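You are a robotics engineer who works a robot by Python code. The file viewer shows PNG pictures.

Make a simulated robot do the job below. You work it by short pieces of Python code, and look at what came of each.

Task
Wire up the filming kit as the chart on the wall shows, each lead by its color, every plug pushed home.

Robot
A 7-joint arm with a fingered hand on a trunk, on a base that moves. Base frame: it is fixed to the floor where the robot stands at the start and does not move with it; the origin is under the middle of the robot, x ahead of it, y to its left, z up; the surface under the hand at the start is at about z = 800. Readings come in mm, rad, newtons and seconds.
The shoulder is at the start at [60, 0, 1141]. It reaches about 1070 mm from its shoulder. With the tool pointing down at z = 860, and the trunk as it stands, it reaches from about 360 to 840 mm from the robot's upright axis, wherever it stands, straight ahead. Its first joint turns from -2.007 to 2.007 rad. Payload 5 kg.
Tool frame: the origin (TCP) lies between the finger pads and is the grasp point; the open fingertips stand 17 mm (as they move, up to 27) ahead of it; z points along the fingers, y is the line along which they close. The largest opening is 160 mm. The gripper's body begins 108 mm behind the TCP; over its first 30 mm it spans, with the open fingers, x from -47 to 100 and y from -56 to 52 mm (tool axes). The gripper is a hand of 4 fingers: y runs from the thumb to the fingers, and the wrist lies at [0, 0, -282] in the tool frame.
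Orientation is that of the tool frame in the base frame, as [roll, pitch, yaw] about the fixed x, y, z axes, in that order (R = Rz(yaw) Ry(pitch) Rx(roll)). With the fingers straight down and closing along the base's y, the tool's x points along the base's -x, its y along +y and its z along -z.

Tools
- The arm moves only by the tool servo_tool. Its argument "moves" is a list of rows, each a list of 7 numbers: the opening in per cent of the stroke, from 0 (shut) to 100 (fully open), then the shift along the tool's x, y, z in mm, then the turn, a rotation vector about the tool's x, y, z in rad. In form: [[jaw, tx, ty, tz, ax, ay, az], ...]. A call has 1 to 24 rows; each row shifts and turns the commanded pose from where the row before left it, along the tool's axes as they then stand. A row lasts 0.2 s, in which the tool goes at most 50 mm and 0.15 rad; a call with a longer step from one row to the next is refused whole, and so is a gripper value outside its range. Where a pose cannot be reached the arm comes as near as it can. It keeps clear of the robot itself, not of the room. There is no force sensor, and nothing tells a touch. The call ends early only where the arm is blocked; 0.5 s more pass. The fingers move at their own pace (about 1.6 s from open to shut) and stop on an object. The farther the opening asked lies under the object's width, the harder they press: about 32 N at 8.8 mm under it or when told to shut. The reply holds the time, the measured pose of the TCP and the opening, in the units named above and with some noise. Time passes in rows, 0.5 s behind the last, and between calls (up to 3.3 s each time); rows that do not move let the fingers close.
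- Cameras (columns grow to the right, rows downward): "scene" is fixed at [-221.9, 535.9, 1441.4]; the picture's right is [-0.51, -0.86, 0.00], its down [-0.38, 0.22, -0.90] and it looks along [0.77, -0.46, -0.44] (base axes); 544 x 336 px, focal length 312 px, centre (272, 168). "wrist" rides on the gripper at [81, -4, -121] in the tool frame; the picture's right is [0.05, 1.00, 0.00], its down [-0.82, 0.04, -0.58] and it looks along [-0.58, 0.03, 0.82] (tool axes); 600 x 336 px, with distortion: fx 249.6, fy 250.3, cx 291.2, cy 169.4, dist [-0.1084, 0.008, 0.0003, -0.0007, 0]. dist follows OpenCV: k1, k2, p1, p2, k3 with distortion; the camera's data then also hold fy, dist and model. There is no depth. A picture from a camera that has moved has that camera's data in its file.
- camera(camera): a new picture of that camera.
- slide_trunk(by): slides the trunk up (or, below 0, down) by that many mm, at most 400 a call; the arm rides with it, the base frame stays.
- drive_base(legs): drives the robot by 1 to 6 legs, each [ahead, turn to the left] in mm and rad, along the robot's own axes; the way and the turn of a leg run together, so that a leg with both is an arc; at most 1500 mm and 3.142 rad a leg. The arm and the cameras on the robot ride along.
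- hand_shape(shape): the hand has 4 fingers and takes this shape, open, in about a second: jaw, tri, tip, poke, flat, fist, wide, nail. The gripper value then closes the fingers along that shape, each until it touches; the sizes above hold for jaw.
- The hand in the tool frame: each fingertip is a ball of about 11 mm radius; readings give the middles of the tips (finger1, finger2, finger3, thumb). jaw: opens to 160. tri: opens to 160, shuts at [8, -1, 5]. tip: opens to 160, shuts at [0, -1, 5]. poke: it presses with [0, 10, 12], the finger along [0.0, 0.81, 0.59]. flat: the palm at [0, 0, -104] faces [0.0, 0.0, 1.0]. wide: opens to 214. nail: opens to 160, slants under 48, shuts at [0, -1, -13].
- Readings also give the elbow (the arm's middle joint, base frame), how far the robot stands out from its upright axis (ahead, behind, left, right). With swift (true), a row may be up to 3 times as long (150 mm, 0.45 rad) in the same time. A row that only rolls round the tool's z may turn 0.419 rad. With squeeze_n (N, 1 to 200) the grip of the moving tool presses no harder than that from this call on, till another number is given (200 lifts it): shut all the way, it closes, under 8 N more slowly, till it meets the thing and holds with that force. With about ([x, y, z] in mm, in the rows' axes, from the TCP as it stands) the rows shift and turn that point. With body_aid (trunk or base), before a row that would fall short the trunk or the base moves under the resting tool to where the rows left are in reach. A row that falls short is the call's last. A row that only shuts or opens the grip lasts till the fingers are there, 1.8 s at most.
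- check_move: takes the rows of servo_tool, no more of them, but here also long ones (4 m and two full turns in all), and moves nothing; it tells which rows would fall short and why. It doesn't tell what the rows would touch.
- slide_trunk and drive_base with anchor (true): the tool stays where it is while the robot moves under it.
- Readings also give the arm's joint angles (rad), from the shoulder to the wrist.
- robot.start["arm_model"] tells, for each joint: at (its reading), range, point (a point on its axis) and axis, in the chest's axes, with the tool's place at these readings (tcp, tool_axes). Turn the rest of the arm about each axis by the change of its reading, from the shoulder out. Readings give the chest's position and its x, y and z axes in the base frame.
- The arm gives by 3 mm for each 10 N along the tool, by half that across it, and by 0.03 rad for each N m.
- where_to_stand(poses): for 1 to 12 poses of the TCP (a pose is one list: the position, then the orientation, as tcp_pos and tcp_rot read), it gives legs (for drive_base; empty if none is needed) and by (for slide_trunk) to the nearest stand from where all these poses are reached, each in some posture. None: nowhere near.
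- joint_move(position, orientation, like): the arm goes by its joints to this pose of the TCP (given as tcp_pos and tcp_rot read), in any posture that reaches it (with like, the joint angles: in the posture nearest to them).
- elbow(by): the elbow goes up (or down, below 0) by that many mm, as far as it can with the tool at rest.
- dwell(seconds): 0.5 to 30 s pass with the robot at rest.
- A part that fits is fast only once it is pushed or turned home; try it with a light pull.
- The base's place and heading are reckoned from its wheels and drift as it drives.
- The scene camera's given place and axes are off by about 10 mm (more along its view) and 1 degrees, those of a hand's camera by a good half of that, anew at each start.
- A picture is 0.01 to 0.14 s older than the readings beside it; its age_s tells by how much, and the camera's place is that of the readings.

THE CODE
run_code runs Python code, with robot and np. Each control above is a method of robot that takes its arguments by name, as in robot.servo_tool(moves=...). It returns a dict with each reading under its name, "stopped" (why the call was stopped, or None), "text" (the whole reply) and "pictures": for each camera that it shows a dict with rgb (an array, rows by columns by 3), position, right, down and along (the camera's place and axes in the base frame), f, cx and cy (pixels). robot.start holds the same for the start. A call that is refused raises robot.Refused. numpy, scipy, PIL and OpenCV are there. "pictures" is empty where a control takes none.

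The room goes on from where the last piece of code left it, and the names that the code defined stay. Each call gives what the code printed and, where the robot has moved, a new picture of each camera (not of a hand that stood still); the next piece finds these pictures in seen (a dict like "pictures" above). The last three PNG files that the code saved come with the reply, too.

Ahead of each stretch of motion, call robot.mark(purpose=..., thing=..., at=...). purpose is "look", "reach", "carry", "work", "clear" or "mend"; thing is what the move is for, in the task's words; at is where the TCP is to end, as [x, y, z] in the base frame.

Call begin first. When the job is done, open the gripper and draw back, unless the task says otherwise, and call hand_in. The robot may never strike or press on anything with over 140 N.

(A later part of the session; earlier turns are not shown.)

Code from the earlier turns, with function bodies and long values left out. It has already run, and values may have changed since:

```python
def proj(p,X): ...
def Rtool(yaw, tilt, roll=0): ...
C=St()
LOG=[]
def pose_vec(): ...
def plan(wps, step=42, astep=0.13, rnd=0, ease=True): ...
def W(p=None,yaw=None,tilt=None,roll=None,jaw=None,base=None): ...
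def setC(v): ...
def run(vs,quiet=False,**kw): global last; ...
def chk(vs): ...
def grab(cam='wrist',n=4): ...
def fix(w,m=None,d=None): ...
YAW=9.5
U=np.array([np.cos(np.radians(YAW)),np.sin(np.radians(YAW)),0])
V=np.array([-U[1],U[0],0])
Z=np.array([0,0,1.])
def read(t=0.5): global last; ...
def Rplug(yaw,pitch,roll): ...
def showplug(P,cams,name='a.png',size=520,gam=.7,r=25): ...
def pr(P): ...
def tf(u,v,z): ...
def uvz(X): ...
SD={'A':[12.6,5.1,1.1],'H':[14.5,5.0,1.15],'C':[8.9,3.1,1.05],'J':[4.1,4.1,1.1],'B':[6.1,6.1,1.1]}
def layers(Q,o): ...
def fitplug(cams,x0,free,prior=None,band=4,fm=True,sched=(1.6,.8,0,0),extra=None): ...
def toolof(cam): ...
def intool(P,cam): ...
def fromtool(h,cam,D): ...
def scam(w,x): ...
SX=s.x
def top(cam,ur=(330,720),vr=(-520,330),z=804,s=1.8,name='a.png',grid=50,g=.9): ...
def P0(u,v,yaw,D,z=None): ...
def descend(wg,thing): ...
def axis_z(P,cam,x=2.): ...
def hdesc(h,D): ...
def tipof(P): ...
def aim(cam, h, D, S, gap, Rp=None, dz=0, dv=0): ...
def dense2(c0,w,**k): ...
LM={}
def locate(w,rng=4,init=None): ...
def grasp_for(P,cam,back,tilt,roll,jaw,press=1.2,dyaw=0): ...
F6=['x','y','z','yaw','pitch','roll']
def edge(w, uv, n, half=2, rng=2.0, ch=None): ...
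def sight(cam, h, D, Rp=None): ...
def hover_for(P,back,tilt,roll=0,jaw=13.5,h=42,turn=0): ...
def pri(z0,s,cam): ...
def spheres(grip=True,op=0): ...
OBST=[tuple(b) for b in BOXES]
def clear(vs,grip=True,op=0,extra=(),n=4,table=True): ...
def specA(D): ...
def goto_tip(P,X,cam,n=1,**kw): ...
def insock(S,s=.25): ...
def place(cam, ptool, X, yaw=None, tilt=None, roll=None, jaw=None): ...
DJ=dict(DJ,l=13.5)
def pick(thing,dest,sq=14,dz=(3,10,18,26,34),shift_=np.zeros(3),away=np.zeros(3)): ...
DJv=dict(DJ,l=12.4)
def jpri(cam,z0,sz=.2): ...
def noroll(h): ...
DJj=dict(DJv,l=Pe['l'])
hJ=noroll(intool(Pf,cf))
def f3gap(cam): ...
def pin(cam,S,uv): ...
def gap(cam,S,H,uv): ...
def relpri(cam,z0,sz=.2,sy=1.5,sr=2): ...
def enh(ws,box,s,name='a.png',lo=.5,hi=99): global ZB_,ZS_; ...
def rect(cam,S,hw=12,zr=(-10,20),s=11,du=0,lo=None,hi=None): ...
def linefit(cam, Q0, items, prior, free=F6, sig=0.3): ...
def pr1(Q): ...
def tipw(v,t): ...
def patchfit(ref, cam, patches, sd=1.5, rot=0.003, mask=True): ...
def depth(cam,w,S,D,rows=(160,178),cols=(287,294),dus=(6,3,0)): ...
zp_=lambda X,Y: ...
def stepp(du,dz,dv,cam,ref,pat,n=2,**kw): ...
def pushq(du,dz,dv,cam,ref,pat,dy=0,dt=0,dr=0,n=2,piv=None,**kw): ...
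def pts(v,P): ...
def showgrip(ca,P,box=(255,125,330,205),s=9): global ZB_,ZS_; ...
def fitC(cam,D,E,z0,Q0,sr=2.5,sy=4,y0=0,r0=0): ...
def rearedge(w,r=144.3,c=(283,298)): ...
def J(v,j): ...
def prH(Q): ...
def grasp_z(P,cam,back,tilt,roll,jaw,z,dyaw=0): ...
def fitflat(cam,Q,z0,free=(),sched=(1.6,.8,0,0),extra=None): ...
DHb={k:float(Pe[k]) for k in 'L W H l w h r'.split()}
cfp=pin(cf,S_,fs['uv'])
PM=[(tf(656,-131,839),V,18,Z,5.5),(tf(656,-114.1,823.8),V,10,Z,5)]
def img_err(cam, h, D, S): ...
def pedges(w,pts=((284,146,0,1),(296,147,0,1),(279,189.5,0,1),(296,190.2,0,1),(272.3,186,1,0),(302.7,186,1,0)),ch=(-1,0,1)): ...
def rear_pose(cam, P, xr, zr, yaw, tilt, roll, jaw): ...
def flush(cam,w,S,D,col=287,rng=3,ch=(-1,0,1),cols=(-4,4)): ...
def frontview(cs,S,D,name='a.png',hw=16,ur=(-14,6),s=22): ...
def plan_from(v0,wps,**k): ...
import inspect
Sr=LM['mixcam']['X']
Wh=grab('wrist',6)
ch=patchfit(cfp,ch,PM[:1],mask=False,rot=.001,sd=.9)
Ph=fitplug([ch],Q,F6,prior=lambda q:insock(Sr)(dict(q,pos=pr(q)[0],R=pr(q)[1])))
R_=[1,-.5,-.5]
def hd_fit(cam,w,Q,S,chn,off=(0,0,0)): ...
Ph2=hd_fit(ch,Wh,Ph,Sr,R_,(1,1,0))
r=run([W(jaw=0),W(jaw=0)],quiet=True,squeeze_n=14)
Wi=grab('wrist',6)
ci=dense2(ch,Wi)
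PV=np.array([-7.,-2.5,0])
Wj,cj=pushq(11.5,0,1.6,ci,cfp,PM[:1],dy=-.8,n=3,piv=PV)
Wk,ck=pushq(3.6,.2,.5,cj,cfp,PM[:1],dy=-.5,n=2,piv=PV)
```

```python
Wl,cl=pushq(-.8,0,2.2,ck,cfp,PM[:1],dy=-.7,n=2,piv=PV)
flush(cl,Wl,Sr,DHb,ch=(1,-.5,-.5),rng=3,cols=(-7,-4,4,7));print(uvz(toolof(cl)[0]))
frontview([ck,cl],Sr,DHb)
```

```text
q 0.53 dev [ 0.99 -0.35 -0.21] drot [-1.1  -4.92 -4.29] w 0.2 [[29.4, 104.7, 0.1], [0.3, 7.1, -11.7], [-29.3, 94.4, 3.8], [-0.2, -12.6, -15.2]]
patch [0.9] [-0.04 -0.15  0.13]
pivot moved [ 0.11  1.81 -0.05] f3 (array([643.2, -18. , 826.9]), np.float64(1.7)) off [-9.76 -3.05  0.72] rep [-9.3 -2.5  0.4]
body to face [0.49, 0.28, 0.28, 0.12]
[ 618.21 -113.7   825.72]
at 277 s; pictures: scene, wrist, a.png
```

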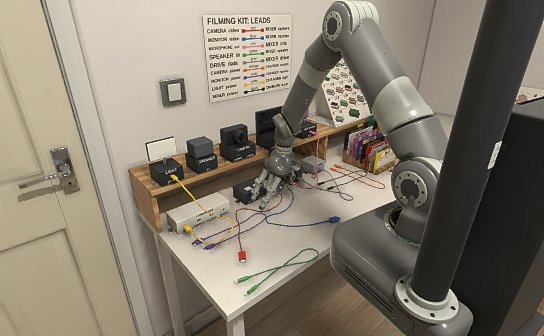

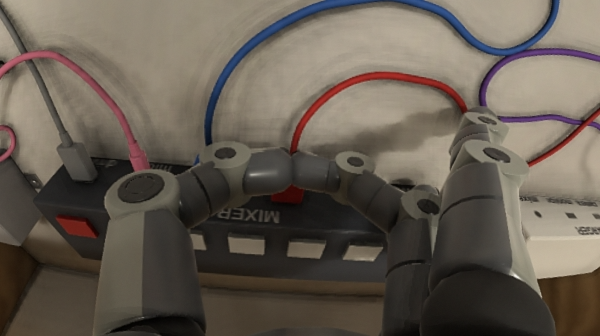

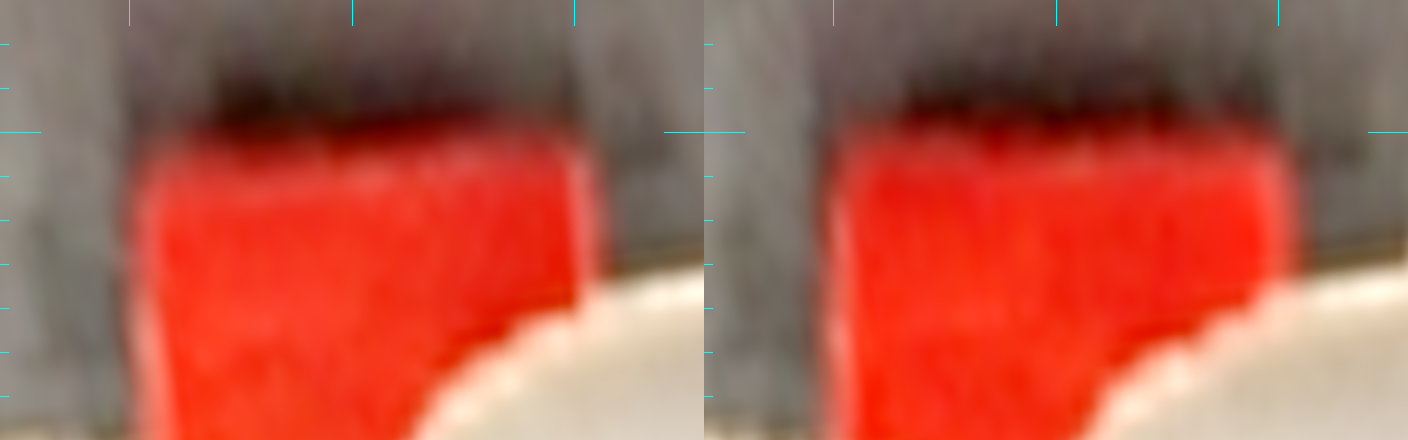

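```python
for i,(v,r) in enumerate(LOG):
    if 60<r['clock']<150: print(i,r['clock'],np.round(uvz(v[:3]),1),np.round(v[3:],1),'rep',np.round(uvz(np.array(r['tcp_pos'])-v[:3]),1),r['gripper_width'],r['fingertips'][1],r['fingertips'][3])
print(DJ,DJj,DJv);hdesc(hJ,DJ);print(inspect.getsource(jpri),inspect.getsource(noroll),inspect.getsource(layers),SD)
top(scam(grab('scene',8),SX),ur=(280,720),name='t.png');
```

```text
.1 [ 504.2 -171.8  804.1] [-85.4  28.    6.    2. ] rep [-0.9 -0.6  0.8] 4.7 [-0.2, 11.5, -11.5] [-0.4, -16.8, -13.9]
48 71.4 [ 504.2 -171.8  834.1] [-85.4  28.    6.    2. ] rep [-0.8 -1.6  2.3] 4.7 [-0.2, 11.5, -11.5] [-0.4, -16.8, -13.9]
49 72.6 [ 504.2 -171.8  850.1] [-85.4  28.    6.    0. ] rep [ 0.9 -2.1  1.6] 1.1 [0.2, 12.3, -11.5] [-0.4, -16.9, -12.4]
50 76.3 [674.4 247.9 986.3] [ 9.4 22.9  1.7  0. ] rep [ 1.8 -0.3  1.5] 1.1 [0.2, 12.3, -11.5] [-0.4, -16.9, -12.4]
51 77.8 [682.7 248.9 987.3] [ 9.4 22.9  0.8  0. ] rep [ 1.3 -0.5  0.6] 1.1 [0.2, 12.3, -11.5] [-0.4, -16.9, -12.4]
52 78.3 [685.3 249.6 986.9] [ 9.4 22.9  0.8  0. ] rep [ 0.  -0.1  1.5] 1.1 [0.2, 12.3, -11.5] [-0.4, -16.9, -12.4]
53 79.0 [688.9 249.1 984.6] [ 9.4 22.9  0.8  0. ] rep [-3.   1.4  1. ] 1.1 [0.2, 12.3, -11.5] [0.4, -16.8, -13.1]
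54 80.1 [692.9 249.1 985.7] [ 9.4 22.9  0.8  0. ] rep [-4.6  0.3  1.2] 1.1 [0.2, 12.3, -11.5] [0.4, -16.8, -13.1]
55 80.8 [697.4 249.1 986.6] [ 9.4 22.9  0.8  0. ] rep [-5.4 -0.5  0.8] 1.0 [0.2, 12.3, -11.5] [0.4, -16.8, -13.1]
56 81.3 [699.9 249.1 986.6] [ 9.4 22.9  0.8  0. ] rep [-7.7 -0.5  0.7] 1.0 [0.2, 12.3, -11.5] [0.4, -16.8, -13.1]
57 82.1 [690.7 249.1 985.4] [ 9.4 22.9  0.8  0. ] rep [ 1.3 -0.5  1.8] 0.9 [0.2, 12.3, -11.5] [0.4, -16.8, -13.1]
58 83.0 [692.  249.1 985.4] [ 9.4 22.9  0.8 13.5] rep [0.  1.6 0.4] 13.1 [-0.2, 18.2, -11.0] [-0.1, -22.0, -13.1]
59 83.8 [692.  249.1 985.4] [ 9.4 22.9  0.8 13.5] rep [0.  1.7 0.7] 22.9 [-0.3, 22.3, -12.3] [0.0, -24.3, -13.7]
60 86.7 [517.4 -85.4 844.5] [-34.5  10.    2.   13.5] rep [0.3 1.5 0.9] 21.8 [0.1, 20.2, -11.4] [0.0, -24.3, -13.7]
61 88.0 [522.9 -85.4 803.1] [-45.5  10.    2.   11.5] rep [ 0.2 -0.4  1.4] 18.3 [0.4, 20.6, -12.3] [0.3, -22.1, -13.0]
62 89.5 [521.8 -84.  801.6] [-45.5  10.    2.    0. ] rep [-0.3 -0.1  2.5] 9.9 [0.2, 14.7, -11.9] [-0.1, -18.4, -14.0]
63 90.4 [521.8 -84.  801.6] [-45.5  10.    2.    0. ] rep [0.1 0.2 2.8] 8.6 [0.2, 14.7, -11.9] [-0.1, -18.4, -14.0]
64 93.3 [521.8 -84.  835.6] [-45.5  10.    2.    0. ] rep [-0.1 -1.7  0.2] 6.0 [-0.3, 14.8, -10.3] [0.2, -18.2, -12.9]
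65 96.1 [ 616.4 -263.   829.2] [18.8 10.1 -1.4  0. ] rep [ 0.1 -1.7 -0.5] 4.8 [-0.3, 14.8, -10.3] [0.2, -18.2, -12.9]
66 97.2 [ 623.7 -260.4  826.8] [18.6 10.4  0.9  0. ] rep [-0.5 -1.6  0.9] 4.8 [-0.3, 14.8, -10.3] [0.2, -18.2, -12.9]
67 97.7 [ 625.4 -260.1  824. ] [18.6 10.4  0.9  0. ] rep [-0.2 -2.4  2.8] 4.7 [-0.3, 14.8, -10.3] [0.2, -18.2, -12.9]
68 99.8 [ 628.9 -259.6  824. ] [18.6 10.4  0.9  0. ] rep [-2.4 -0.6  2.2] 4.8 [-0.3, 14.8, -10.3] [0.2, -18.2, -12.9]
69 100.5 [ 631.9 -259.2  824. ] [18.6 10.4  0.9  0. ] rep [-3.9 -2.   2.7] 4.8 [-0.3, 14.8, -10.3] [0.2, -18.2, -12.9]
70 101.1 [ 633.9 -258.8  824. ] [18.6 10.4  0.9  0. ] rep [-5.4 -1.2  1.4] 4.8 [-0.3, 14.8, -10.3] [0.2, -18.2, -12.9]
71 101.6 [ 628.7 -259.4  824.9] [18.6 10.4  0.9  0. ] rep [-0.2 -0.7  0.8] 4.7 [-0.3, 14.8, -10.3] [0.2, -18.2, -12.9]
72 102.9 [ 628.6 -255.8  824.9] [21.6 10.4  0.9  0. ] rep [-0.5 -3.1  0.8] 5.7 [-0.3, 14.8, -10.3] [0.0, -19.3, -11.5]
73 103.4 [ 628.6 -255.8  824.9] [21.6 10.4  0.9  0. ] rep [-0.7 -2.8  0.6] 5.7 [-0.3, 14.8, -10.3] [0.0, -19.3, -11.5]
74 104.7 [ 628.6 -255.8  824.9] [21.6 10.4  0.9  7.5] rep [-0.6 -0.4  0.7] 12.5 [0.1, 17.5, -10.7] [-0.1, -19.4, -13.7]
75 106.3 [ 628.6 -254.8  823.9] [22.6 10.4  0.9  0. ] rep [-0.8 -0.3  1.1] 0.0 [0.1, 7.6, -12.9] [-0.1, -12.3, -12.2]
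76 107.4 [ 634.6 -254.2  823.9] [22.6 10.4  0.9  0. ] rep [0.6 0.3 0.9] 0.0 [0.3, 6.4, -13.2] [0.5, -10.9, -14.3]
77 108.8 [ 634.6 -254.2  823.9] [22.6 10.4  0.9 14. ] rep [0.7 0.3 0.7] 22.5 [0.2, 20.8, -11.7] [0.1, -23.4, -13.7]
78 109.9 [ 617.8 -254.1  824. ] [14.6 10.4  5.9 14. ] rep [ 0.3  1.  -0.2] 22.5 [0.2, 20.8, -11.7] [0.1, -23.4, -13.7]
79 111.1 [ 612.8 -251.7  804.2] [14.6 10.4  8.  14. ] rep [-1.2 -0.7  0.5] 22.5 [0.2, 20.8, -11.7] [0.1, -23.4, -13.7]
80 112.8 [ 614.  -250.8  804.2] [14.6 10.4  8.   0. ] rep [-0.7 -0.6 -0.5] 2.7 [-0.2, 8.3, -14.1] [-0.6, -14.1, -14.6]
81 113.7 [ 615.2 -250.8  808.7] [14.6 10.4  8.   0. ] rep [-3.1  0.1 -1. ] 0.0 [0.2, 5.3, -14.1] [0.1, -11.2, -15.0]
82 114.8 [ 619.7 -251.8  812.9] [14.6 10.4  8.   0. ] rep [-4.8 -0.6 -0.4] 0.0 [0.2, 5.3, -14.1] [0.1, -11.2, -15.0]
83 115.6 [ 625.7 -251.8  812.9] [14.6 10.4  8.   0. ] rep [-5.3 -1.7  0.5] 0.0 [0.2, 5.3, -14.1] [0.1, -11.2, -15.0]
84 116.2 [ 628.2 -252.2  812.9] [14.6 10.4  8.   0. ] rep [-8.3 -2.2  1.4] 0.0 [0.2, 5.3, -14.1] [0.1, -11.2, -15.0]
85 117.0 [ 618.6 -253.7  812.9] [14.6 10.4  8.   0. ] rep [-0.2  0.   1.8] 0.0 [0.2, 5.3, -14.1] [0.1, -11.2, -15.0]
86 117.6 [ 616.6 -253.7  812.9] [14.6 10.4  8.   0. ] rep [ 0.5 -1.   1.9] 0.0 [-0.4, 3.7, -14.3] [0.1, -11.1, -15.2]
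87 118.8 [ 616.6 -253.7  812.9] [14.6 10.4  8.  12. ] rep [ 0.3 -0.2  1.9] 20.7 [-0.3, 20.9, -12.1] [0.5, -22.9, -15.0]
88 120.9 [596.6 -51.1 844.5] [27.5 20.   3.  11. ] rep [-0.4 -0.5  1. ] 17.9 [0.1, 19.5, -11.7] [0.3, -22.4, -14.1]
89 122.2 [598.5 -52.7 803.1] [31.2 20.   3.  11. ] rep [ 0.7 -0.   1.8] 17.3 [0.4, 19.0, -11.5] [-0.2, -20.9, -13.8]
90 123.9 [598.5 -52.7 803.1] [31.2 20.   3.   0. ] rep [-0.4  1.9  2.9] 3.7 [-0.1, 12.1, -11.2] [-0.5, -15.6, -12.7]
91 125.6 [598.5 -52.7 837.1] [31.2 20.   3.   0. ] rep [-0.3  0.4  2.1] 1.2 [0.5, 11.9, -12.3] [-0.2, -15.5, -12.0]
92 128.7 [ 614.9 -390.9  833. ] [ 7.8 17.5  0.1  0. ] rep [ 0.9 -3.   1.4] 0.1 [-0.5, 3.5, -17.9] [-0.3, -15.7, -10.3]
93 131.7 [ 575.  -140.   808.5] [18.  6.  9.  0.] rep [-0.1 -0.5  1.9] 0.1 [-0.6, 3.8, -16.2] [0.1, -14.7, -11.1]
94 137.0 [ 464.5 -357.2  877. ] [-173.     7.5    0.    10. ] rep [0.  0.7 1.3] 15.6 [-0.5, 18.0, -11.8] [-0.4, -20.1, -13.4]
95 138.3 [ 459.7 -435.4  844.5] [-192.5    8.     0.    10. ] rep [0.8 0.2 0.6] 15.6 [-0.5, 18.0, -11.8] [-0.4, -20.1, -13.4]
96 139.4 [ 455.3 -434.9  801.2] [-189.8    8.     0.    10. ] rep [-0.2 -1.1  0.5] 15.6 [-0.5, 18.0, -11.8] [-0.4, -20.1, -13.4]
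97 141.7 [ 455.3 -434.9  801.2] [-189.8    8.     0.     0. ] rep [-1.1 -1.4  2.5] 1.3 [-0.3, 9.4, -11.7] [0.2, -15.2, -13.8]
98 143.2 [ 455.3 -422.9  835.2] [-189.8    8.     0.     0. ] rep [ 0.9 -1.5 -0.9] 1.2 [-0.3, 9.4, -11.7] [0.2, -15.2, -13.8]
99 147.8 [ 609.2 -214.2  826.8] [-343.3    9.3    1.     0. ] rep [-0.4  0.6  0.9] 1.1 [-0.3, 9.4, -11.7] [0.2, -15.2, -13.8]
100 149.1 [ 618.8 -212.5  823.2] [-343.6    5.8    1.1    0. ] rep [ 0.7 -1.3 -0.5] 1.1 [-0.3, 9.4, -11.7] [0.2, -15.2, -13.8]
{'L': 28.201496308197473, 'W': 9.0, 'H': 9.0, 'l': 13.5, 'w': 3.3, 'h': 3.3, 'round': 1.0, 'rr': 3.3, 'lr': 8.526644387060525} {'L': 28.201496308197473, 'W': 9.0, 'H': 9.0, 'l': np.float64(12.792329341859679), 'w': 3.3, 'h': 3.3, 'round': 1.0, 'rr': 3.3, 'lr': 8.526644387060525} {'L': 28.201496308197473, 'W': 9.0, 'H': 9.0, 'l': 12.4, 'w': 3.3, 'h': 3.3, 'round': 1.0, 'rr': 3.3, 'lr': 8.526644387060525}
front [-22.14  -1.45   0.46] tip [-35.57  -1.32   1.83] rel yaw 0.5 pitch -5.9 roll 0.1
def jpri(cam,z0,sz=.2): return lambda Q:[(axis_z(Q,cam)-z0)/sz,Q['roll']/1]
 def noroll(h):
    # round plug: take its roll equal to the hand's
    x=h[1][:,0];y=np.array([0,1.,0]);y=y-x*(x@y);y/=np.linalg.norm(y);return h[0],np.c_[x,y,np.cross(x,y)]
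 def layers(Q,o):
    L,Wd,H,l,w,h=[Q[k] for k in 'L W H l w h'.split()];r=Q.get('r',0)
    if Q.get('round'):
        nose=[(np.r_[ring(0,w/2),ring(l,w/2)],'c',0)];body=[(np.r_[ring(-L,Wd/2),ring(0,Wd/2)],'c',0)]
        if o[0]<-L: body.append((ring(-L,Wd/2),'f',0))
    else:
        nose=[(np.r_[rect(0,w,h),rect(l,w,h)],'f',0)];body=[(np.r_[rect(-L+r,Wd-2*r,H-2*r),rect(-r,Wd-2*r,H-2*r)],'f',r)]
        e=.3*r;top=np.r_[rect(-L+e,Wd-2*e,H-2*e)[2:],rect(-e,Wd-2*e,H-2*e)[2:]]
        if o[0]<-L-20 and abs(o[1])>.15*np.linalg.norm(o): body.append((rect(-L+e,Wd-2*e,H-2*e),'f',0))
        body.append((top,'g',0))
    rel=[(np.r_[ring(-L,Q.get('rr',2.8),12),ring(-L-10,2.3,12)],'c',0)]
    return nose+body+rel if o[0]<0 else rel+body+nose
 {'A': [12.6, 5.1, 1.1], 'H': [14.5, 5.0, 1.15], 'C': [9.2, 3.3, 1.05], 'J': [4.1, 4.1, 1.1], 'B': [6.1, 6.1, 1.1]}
at 277 s; pictures: t.png
```

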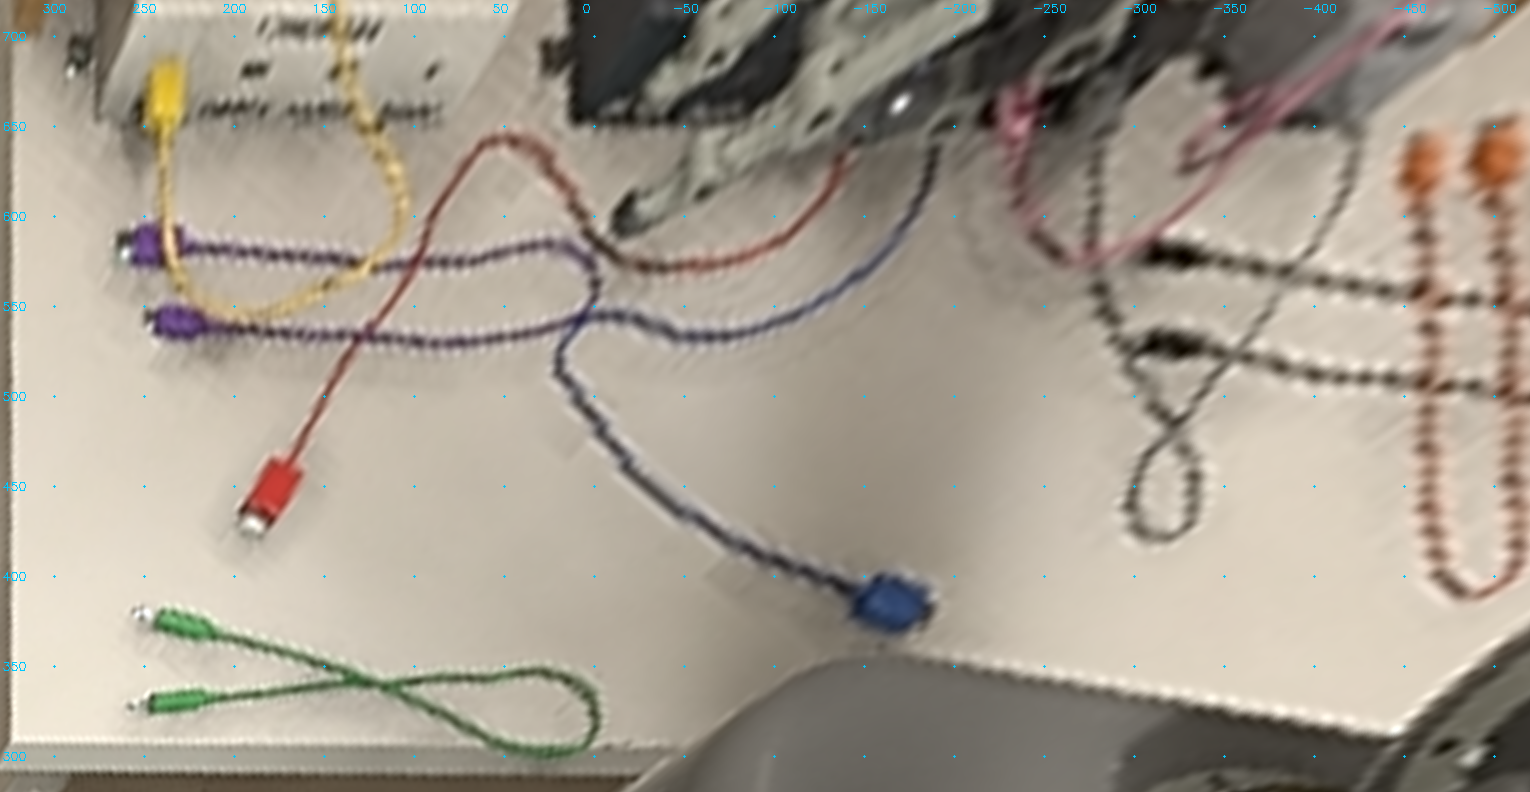

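```python
for i,(v,r) in enumerate(LOG):
    if 149<r['clock']<180: print(i,r['clock'],np.round(uvz(v[:3]),1),np.round(v[3:],1),'rep',np.round(uvz(np.array(r['tcp_pos'])-v[:3]),1),r['gripper_width'],r['fingertips'][1:])
print(last['joint_angles'] if 'joint_angles' in last else last.keys())
```

```text
100 149.1 [ 618.8 -212.5  823.2] [-343.6    5.8    1.1    0. ] rep [ 0.7 -1.3 -0.5] 1.1 [[-0.3, 9.4, -11.7], [-29.5, 104.1, 2.2], [0.2, -15.2, -13.8]]
101 150.0 [ 620.8 -211.1  822.3] [-343.6    5.8    1.1    0. ] rep [-0.2  0.6  0.3] 0.9 [[0.2, 9.9, -11.1], [-29.5, 104.1, 2.2], [0.2, -15.2, -13.8]]
102 150.8 [ 624.8 -211.5  821.7] [-343.6    5.8    1.1    0. ] rep [-0.6 -1.2 -0.1] 0.9 [[0.5, 10.5, -11.3], [-29.5, 104.1, 2.2], [0.2, -15.2, -13.8]]
103 151.5 [ 628.8 -210.7  821.7] [-343.6    5.8    1.1    0. ] rep [-3.3 -0.1  0.1] 0.7 [[0.5, 10.5, -11.3], [-29.5, 104.1, 2.2], [0.2, -15.2, -13.8]]
104 152.9 [ 625.6 -210.7  821.7] [-343.6    5.8    1.1    7. ] rep [-0.1 -0.4 -0.6] 12.2 [[0.6, 16.7, -10.3], [-30.3, 106.8, -0.5], [0.6, -19.9, -14.6]]
105 153.8 [ 612.2 -212.5  821.7] [-344.6    8.8    1.1    7. ] rep [-0.3  0.4 -0.2] 12.8 [[-0.3, 15.6, -12.2], [-29.9, 114.4, -5.9], [0.6, -18.5, -14.0]]
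106 155.5 [ 614.  -211.3  818.1] [-344.6    8.8    1.1    0. ] rep [-0.9 -1.   1.2] 0.1 [[0.1, 9.4, -10.3], [-30.4, 109.7, -1.8], [0.2, -12.6, -13.0]]
107 156.7 [ 623.  -207.7  821.1] [-344.6    8.8    1.1    0. ] rep [-3.5 -1.7 -0. ] 0.1 [[0.1, 8.3, -12.2], [-29.7, 96.0, 4.1], [0.2, -12.6, -13.0]]
108 157.5 [ 628.5 -207.7  821.1] [-344.6    8.8    1.1    0. ] rep [-4.9 -0.7 -0. ] 0.1 [[0.1, 8.3, -12.2], [-30.1, 93.2, 4.8], [0.2, -12.6, -13.0]]
109 158.2 [ 631.  -207.7  821.1] [-344.6    8.8    1.1    0. ] rep [-7.3 -1.2 -0.2] 0.1 [[-0.3, 8.7, -12.6], [-30.1, 93.2, 4.8], [0.2, -12.6, -13.0]]
110 159.1 [ 621.7 -208.7  821.1] [-344.6    8.8    1.1    0. ] rep [1.6 0.6 0.1] 0.1 [[-0.3, 8.7, -12.6], [-30.1, 93.2, 4.8], [-0.4, -12.8, -11.8]]
111 159.9 [ 622.9 -208.7  821.1] [-344.6    8.8    1.1   14. ] rep [1.1 0.6 0.8] 18.9 [[-0.2, 21.6, -12.8], [-29.6, 121.5, -12.1], [0.3, -24.7, -13.0]]
112 162.6 [ 607.6 -378.   841.9] [-353.5   24.     5.    14. ] rep [2.3 0.7 0.8] 24.1 [[-0.2, 21.6, -12.8], [-30.5, 124.9, -15.2], [-1.0, -24.5, -13.7]]
113 163.9 [ 609.8 -379.1  802.8] [-352.5   24.     4.5   14. ] rep [-0.1  1.4 -0.2] 23.6 [[-0.2, 21.6, -12.8], [-30.5, 124.9, -15.2], [-1.0, -24.5, -13.7]]
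114 165.2 [ 609.8 -379.1  802.8] [-352.5   24.     4.5    0. ] rep [0.7 1.3 1.3] 7.3 [[0.0, 11.8, -11.7], [-29.9, 119.4, -11.1], [0.0, -17.1, -14.1]]
115 167.0 [ 608.8 -390.1  832.8] [-349.5   24.     1.5    0. ] rep [-1.3 -1.1 -0.5] 4.3 [[0.0, 12.2, -10.4], [-29.8, 96.9, 4.6], [-0.8, -16.8, -13.0]]
116 168.8 [ 630.6 -390.6  826.8] [-346.2   22.9   11.     0. ] rep [-3.1 -1.5 -1.8] 3.5 [[0.0, 12.2, -10.4], [-29.6, 95.9, 4.0], [-0.8, -16.8, -13.0]]
117 169.7 [ 630.1 -390.5  828.2] [-344.7   22.9   15.     0. ] rep [ 0.2  0.9 -0.1] 3.2 [[0.0, 12.2, -10.4], [-29.6, 92.3, 4.6], [-0.8, -16.8, -13.0]]
118 170.3 [ 632.9 -391.1  827.2] [-345.2   22.9   14.     0. ] rep [ 0.3 -2.4 -0. ] 3.2 [[0.0, 12.2, -10.4], [-30.1, 93.7, 5.0], [-0.8, -16.8, -13.0]]
119 171.1 [ 635.6 -389.7  825.3] [-345.2   22.9   14.     0. ] rep [-0.  -0.7  0.8] 3.0 [[0.0, 12.2, -10.4], [-30.2, 94.3, 5.2], [-0.8, -16.8, -13.0]]
120 172.1 [ 639.6 -389.7  827.3] [-345.2   22.9   14.     0. ] rep [-0.9 -1.   0.4] 3.1 [[0.0, 12.2, -10.4], [-30.2, 94.3, 5.2], [-0.8, -16.8, -13.0]]
121 173.4 [ 636.7 -387.1  827.1] [-357.4   23.     6.9    0. ] rep [ 0.2 -0.6  4.7] 1.1 [[0.2, 11.1, -10.7], [-30.1, 99.8, 1.7], [0.9, -17.0, -11.4]]
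122 174.6 [ 636.7 -389.1  827.1] [-358.4   23.     6.2    0. ] rep [ 1.1 -0.2  0.5] 0.7 [[0.1, 12.1, -9.8], [-30.1, 95.4, 5.0], [0.1, -16.4, -12.0]]
123 175.5 [ 641.7 -388.9  827.2] [-358.4   23.     6.2    0. ] rep [-2.   1.1  0.3] 1.1 [[0.1, 12.1, -9.8], [-29.9, 94.5, 3.9], [0.2, -15.2, -13.0]]
124 176.1 [ 646.2 -388.9  827.4] [-358.4   23.     6.2    0. ] rep [-6.1  0.8  0.3] 0.7 [[0.2, 12.1, -11.5], [-30.2, 94.7, 4.7], [0.5, -15.5, -12.5]]
125 176.8 [ 647.3 -389.8  827.4] [-354.8   23.     3.2    0. ] rep [-4.5  1.9  1.9] 0.2 [[0.2, 12.1, -11.5], [-30.2, 94.7, 4.7], [0.5, -15.5, -12.5]]
126 177.7 [ 650.5 -389.8  826.4] [-354.8   23.     3.2    0. ] rep [-3.1 -0.3  1.6] 0.1 [[0.0, 11.0, -10.5], [-30.2, 94.7, 4.7], [0.5, -15.5, -12.5]]
127 178.2 [ 647.9 -389.8  827.4] [-354.8   23.     3.2    0. ] rep [0.6 0.3 0.5] 0.1 [[0.0, 11.0, -10.5], [-30.2, 94.7, 4.7], [0.5, -15.5, -12.5]]
128 179.9 [ 611.  -414.   807.8] [-358.5   12.    10.     0. ] rep [ 0.5 -1.5  1.5] 0.1 [[0.6, 11.2, -10.4], [-30.4, 93.9, 5.3], [0.3, -16.1, -10.7]]
dict_keys(['stopped', 'text', 'clock', 'tcp_pos', 'tcp_rot', 'gripper_width', 'shape', 'fingertips', 'joint angles', 'elbow', "joints allow a turn about the tool's z of", 'trunk travel left (down, up)', 'robot x, y, heading', 'stands out', 'chest position', 'chest axes', 'pictures'])
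at 277 s; pictures: none, as the robot has not moved
```

```python
OBST.append((618,656,-124.2,-104,818,829.5))
Pg1=P0(377,244,74,DJ)
hv=hover_for(Pg1,5,8,3,10,42);print(hv,uvz(hv[:3]))
p=C.p-U*10.5-V*2.5+Z*.5
v1=W(p,jaw=10)
path=plan_from(v1,[W(p-U*22+Z*24,YAW+8,8,2,10),W(tf(480,50,880),52,8,3,10),hv],rnd=35,astep=.14)
print(len(path));clear([v1]+path,grip=False,op=5);r=chk([v1]+path)
robot.mark(purpose='clear',thing='red lead HDMI plug',at=list(np.round(p-U*22+Z*24)))
r=run([W(p),v1],squeeze_n=200)
Wl2=grab('wrist',6);cl2=patchfit(cfp,dense2(cl,Wl2),PM[:1],mask=False,rot=.001,sd=.9);print(cl2['ncc'],cl2['dev'])
flush(cl2,Wl2,Sr,DHb,ch=(1,-.5,-.5),rng=3,cols=(-7,-4,4,7));frontview([cl,cl2],Sr,DHb,name='b.png')
robot.mark(purpose='reach',thing='green lead jack plug',at=list(np.round(hv[:3]-Z*42)))
r=run(path);print(r['joint angles'])
Wm=grab('wrist',6);cm=locate(Wm);print(cm['n'])
showplug(dict(Pg1,pos=pr(Pg1)[0],R=pr(Pg1)[1]),[cm],r=35)
```

```text
[327.17 280.3  844.2   83.5    8.     3.    10.  ] [368.95 222.46 844.2 ]
12
clearance: [(1.3, 'f2', 'box15', 'row', 0.0), (2.2, 'th', 'box15', 'row', 0.0), (2.9, 'thk1', 'box14', 'row', 0.0), (5.1, 'th', 'box14', 'row', 0.0)]
every row is in reach
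fingertips at the last pose, as now bent (base frame): [[219.0, 263.0, 846.0], [322.0, 280.0, 857.0], [236.0, 321.0, 850.0], [340.0, 277.0, 859.0]]
t 278.0 tcp [627.5, -9.0, 827.0] err [-0.18  0.69  1.5 ] roterr(mrad) [-3.  1.  4.] w 14.4 stop None
[0.94] [-0.02  0.2  -0.03]
body to face [0.6, 0.44, 0.55, 0.39]
t 280.9 tcp [328.2, 280.1, 844.1] err [ 1.03 -0.2  -0.1 ] roterr(mrad) [-3. -3.  0.] w 14.2 stop None
[-0.314, 0.457, 0.431, 2.368, -0.286, 0.337, -2.218]
0
at 281 s; pictures: scene, wrist, b.png, a.png
```

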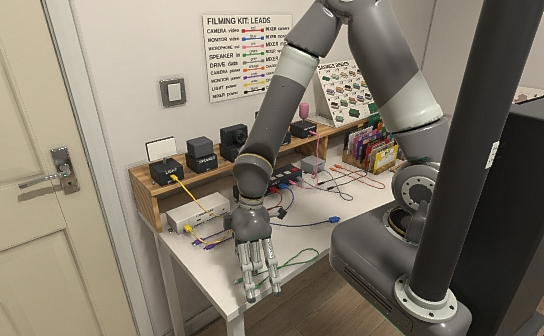

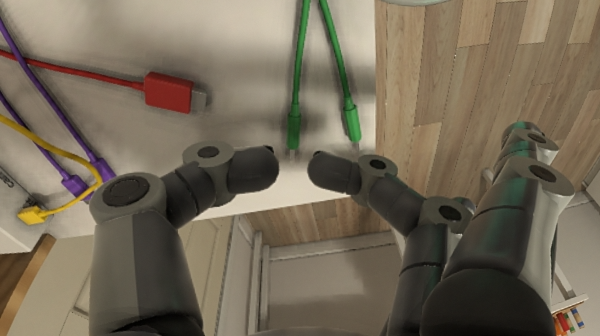

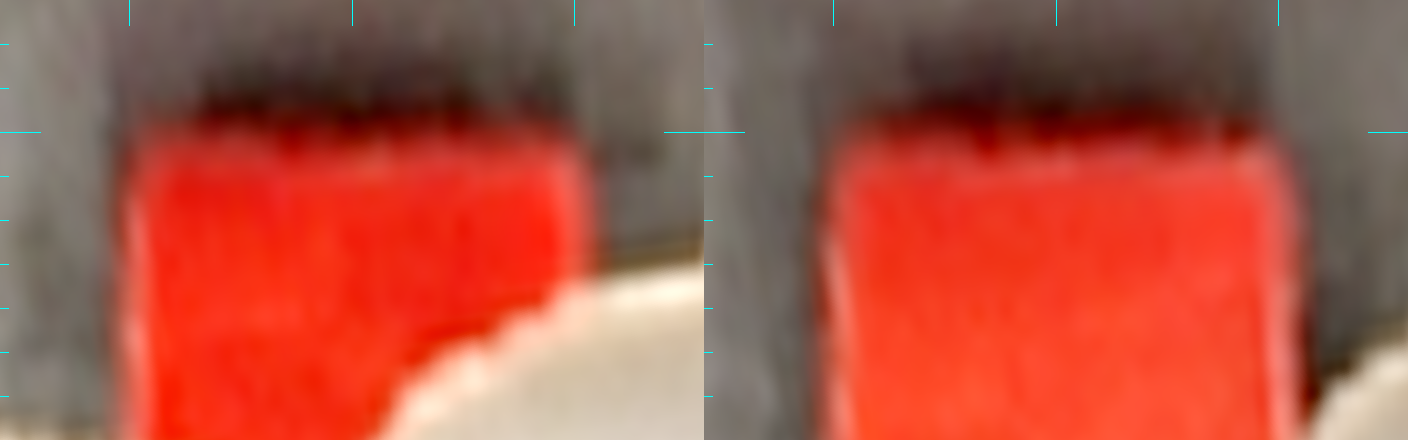

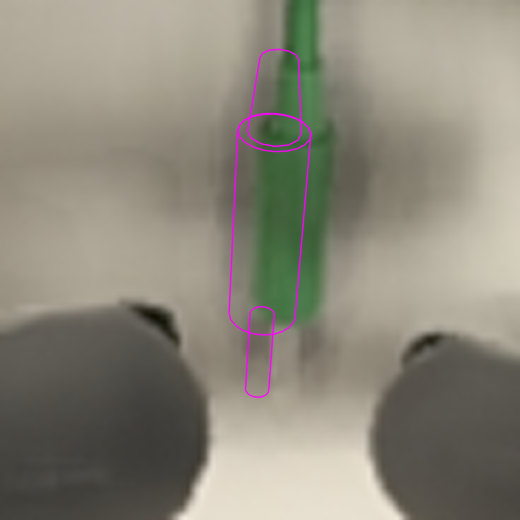

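```python
Q=dict(Pg1);q=tf(373.5,243.5,0);Q['x'],Q['y']=q[:2]
Pg1=fitplug([cm],Q,['x','y','yaw']);print(uvz(Pg1['pos']),Pg1['yaw']-YAW,Pg1['rms'],Pg1['sd'])
Pg1b=fitplug([cm],Pg1,['x','y','yaw','L','W','l'],sched=(0,0));print(uvz(Pg1b['pos']),Pg1b['yaw']-YAW,Pg1b['L'],Pg1b['W'],Pg1b['l'],Pg1b['rms'])
showplug(Pg1,[cm],r=30)
top(cm,ur=(290,500),vr=(60,320),s=4,name='b.png',grid=20);
```

```text
[373.43 243.35 804.7 ] 74.94975282877404 0.5797992531809681 {'x': 0.06, 'y': 0.1, 'yaw': 0.2}
[373.41 243.38 804.7 ] 74.98097681363457 27.514611598832158 8.675872246095382 12.790097555347316 0.5695656361544398
at 281 s; pictures: a.png, b.png
```

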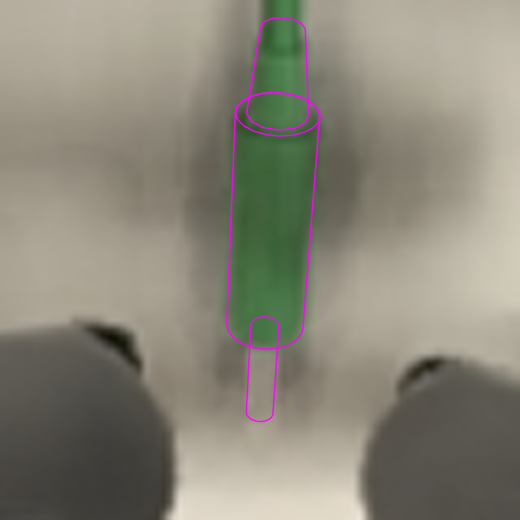

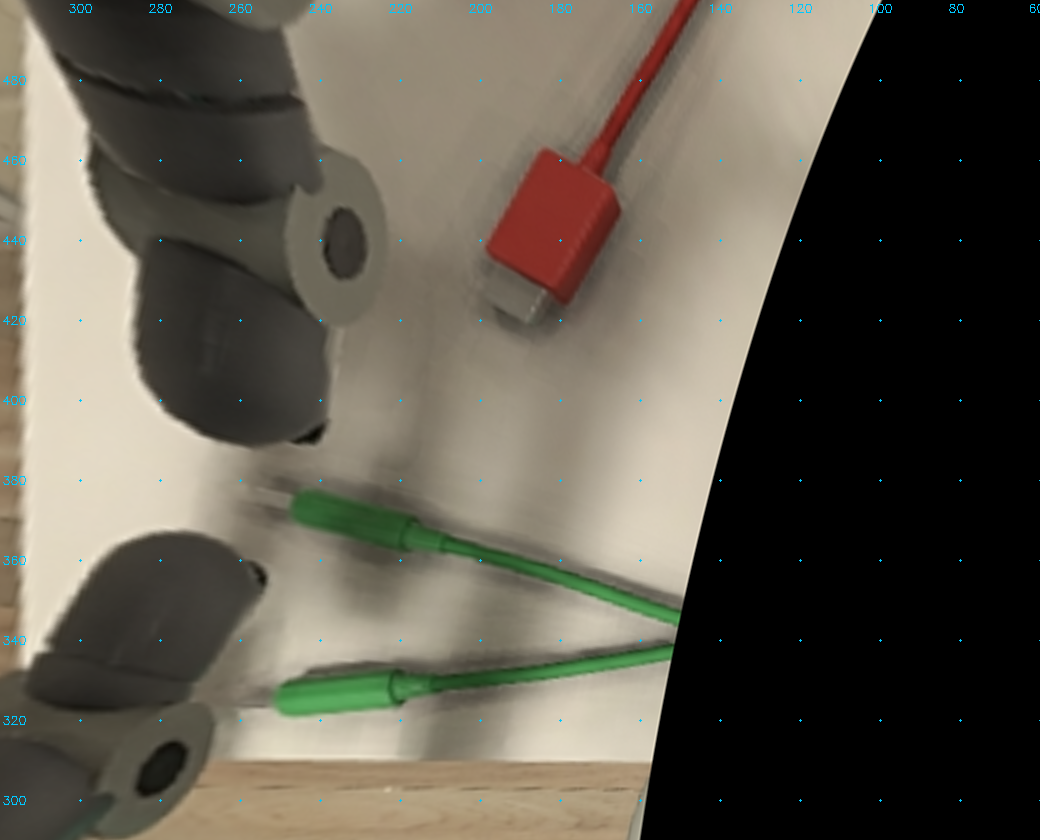

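```python
wg=grasp_for(Pg1,cm,6.5,8,4.5,10,press=1.6);print(wg,uvz(wg[:3]))
Wa=descend(wg,'green lead jack plug')
ca=dense2(cm,Wa);print(ca['q'],ca['dev'],ca['drot'])
Pa=fitplug([ca],Pg1,['x','y','yaw']);print(uvz(Pa['pos']-Pg1['pos']),Pa['yaw']-Pg1['yaw'],Pa['rms'])
showgrip(ca,Pa,box=(255,125,330,210))
```

```text
[323.44 281.05 801.29  84.45   8.     4.5   10.  ] [365.39 223.81 801.29]
t 282.0 tcp [324.4, 281.5, 801.6] err [0.96 0.45 0.31] roterr(mrad) [-1. -5. -2.] w 14.2 stop None
[[30.0, 123.6, -15.5], [0.1, 17.5, -11.1], [-29.8, 116.8, -8.0], [0.0, -20.1, -13.5]]
1.2638540267944336 [-0.88  1.11  0.73] [ 6.22  1.22 -3.13]
[0.2  1.03 0.  ] 0.16614007442566958 0.8951642342165633
front [-21.75  -2.58   0.61] tip [-35.12  -2.47   2.52] rel yaw 0.5 pitch -8.1 roll -4.5
rear [ 6.17 -2.82 -3.37]
at 282 s; pictures: scene, wrist, a.png
```

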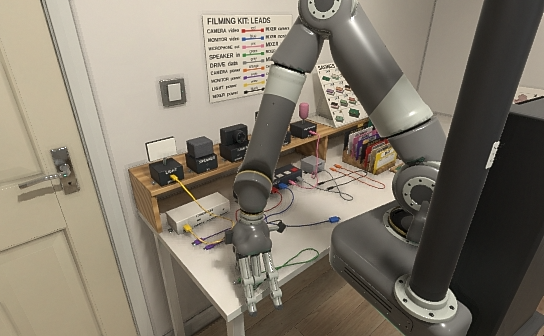

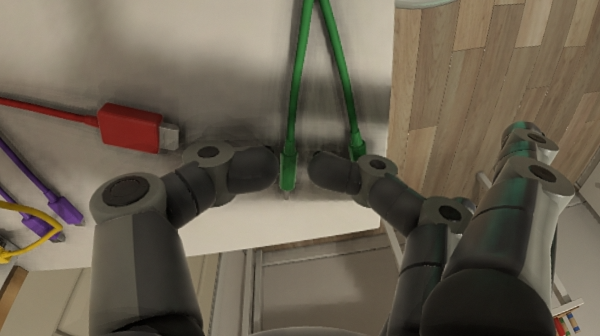

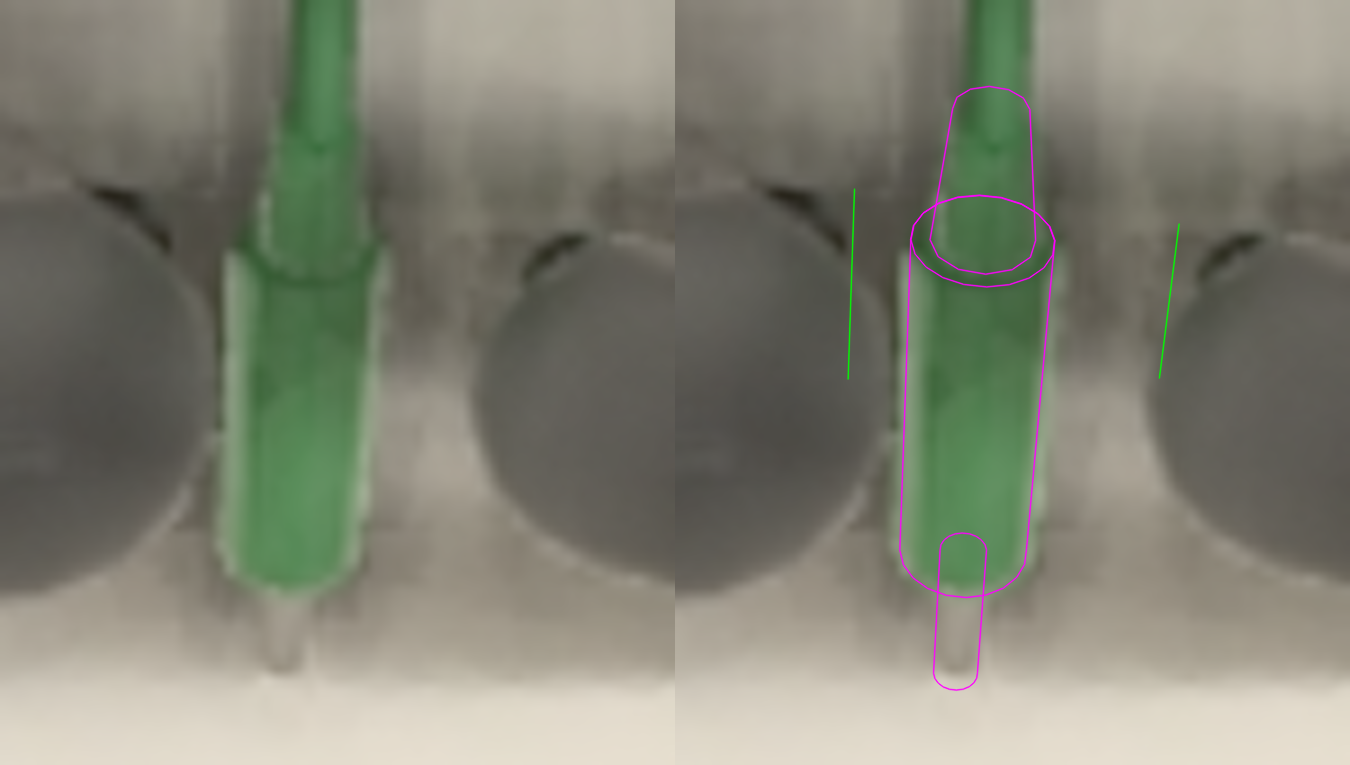

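```python
Sg=LM['mixspk']['X']
Rt=Rtool(*pose_vec()[3:6]);sh=Rt@np.array([0,-.6,0]);sh[2]=-.2
v0=W(C.p+sh,jaw=0)
r=run([v0,v0],quiet=True,squeeze_n=15);print(r['gripper_width'],r['fingertips'],r['tcp_pos'][2])
robot.mark(purpose='carry',thing='green lead jack plug to MIXER speaker',at=list(np.round(Sg-U*30)))
lift=[W(v0[:3]+Z*z+(U*.9-V*.4)*d,yaw=v0[3]-d*.25,base=v0) for z,d in((3,0),(10,1),(20,4),(32,12),(42,26))]
r=run(lift);print(r['fingertips'])
Wb=grab('wrist',6);cb=fix(Wb)
Q=fromtool(intool(Pa,ca),cb,DJ)
Pb=fitplug([cb],Q,F6,prior=jpri(cb,-2));hG=noroll(intool(Pb,cb));print(Pb['rms']);showgrip(cb,Pb,box=(255,125,330,210))
```

```text
0.6 [[30.0, 105.7, -2.2], [-0.2, 11.4, -11.2], [-30.5, 106.3, -1.0], [0.5, -15.5, -12.7]] 801.9
t 285.2 tcp [348.4, 274.9, 843.6] err [-0.43  0.3   0.51] roterr(mrad) [ 2.  2. -2.] w 0.6 stop None
[[30.3, 93.8, 4.0], [-0.2, 11.4, -11.2], [-30.0, 96.6, 4.2], [0.5, -15.5, -12.7]]
Traceback (most recent call last):
  File "code26", line 71, in res
    return np.r_[r,prior(Q)] if prior else r
                   ~~~~~^^^
  File "code138", line 4, in <lambda>
    def jpri(cam,z0,sz=.2): return lambda Q:[(axis_z(Q,cam)-z0)/sz,Q['roll']/1]
                                              ~~~~~~^^^^^^^
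  File "code50", line 4, in axis_z
    p,R=intool(P,cam);t=(x-p[0])/R[0,0];return (p+t*R[:,0])[2]
        ~~~~~~^^^^^^^
  File "code27", line 20, in intool
    pt,Rt=toolof(cam);return Rt.T@(P['pos']-pt),Rt.T@P['R']
                                   ~^^^^^^^
KeyError: 'pos'
at 285 s; pictures: scene, wrist
```

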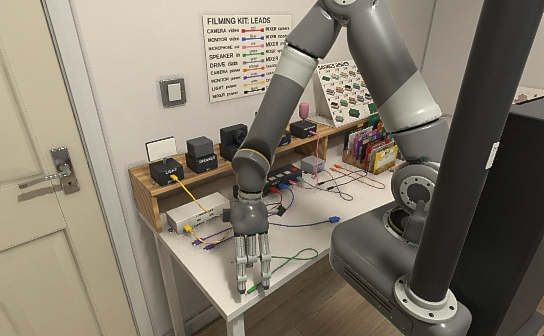

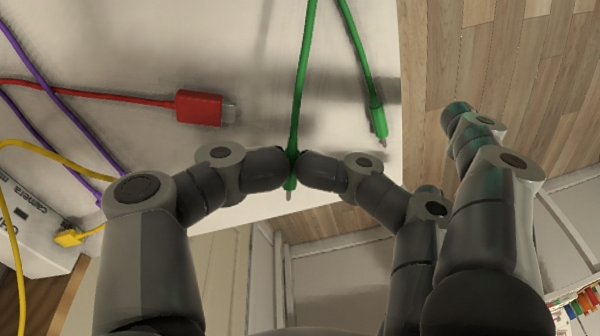

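```python
def full(q): return dict(q,pos=pr(q)[0],R=pr(q)[1])
def fitround(cam,Q,z0,free=('x','y','z','yaw','pitch'),**k):
    P=fitplug([cam],Q,list(free),prior=lambda q:[(axis_z(full(q),cam)-z0)/.2],**k);h=noroll(intool(P,cam));hdesc(h,P);print(P['sd'],'rms %.2f'%P['rms']);return P,h
Q=fromtool(intool(Pa,ca),cb,DJv)
Pb,hG=fitround(cb,Q,-2)
showgrip(cb,Pb,box=(260,125,320,210))
```

```text
front [-23.13  -1.1    2.54] tip [-35.33  -1.02   4.76] rel yaw 0.3 pitch -10.3 roll 0.1
{'x': 0.04, 'y': 0.18, 'z': 0.17, 'yaw': 0.08, 'pitch': 0.21} rms 1.06
front [-23.13  -1.1    2.54] tip [-35.33  -1.02   4.76] rel yaw 0.3 pitch -10.3 roll -4.5
rear [ 4.61 -1.26 -2.5 ]
at 285 s; pictures: a.png
```

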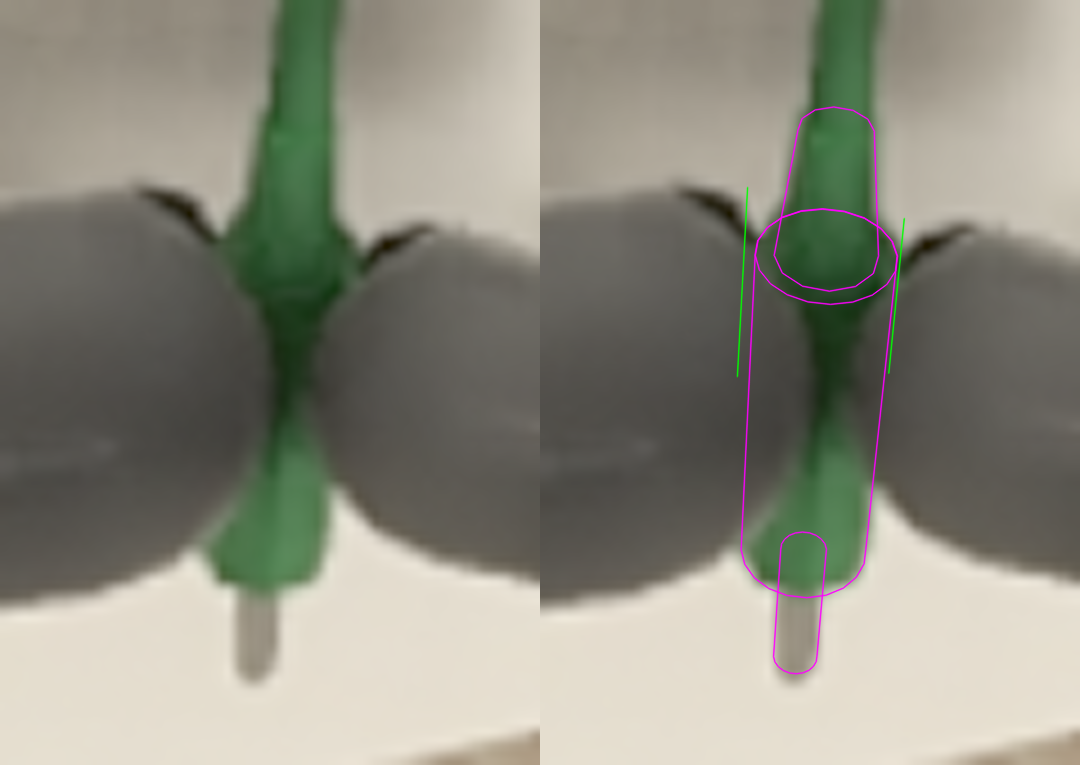

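```python
Pb,hG=fitround(cb,dict(Pb,l=13.5),-2,sched=(.8,0,0))
showgrip(cb,Pb,box=(260,125,320,210))
RpG=Rplug(YAW+7.3,0,1.)
sv_=pose_vec();C.yaw=16
a=aim(cb,hG,DJ,Sg,0,RpG);setC(sv_)
sd=sight(cb,hG,DJ,RpG);print(a,uvz(a[:3]),uvz(sd))
pre=W(a[:3]-U*17+Z*9-V*1.2,base=a)
path=plan([W(tf(480,90,862),55,8,3,0),W(tf(560,-45,850),24,8,2,0),pre],rnd=45,astep=.13)
print(len(path),uvz(pre[:3]));clear(path);clear([a]);r=chk(path)
```

```text
front [-23.21  -1.09   2.83] tip [-36.47  -1.     5.4 ] rel yaw 0.4 pitch -11.0 roll 0.1
{'x': 0.04, 'y': 0.19, 'z': 0.17, 'yaw': 0.08, 'pitch': 0.2} rms 1.04
front [-23.21  -1.09   2.83] tip [-36.47  -1.     5.4 ] rel yaw 0.4 pitch -11.0 roll -4.5
rear [ 4.47 -1.26 -2.54]
[623.06  33.73 820.46  16.45  10.9    0.93   0.  ] [620.08 -69.57 820.46] [ 0.78  0.13 -0.61]
10 [603.08 -70.77 829.46]
clearance: [(8.8, 'f1', 'box9', 'row', 9.0), (10.8, 'thk1', 'box15', 'row', 9.0), (11.8, 'th', 'box15', 'row', 9.0), (20.1, 'f3', 'box9', 'row', 9.0)]
clearance: [(-2.6, 'thk1', 'box15', 'row', 0.0), (-0.2, 'f1', 'box9', 'row', 0.0), (3.6, 'th', 'box15', 'row', 0.0), (9.4, 'f3k1', 'box0', 'row', 0.0)]
every row is in reach
fingertips at the last pose, as now bent (base frame): [[552.0, 112.0, 822.0], [602.0, 40.0, 841.0], [608.0, 131.0, 833.0], [609.0, 14.0, 843.0]]
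at 285 s; pictures: scene, wrist, a.png
```

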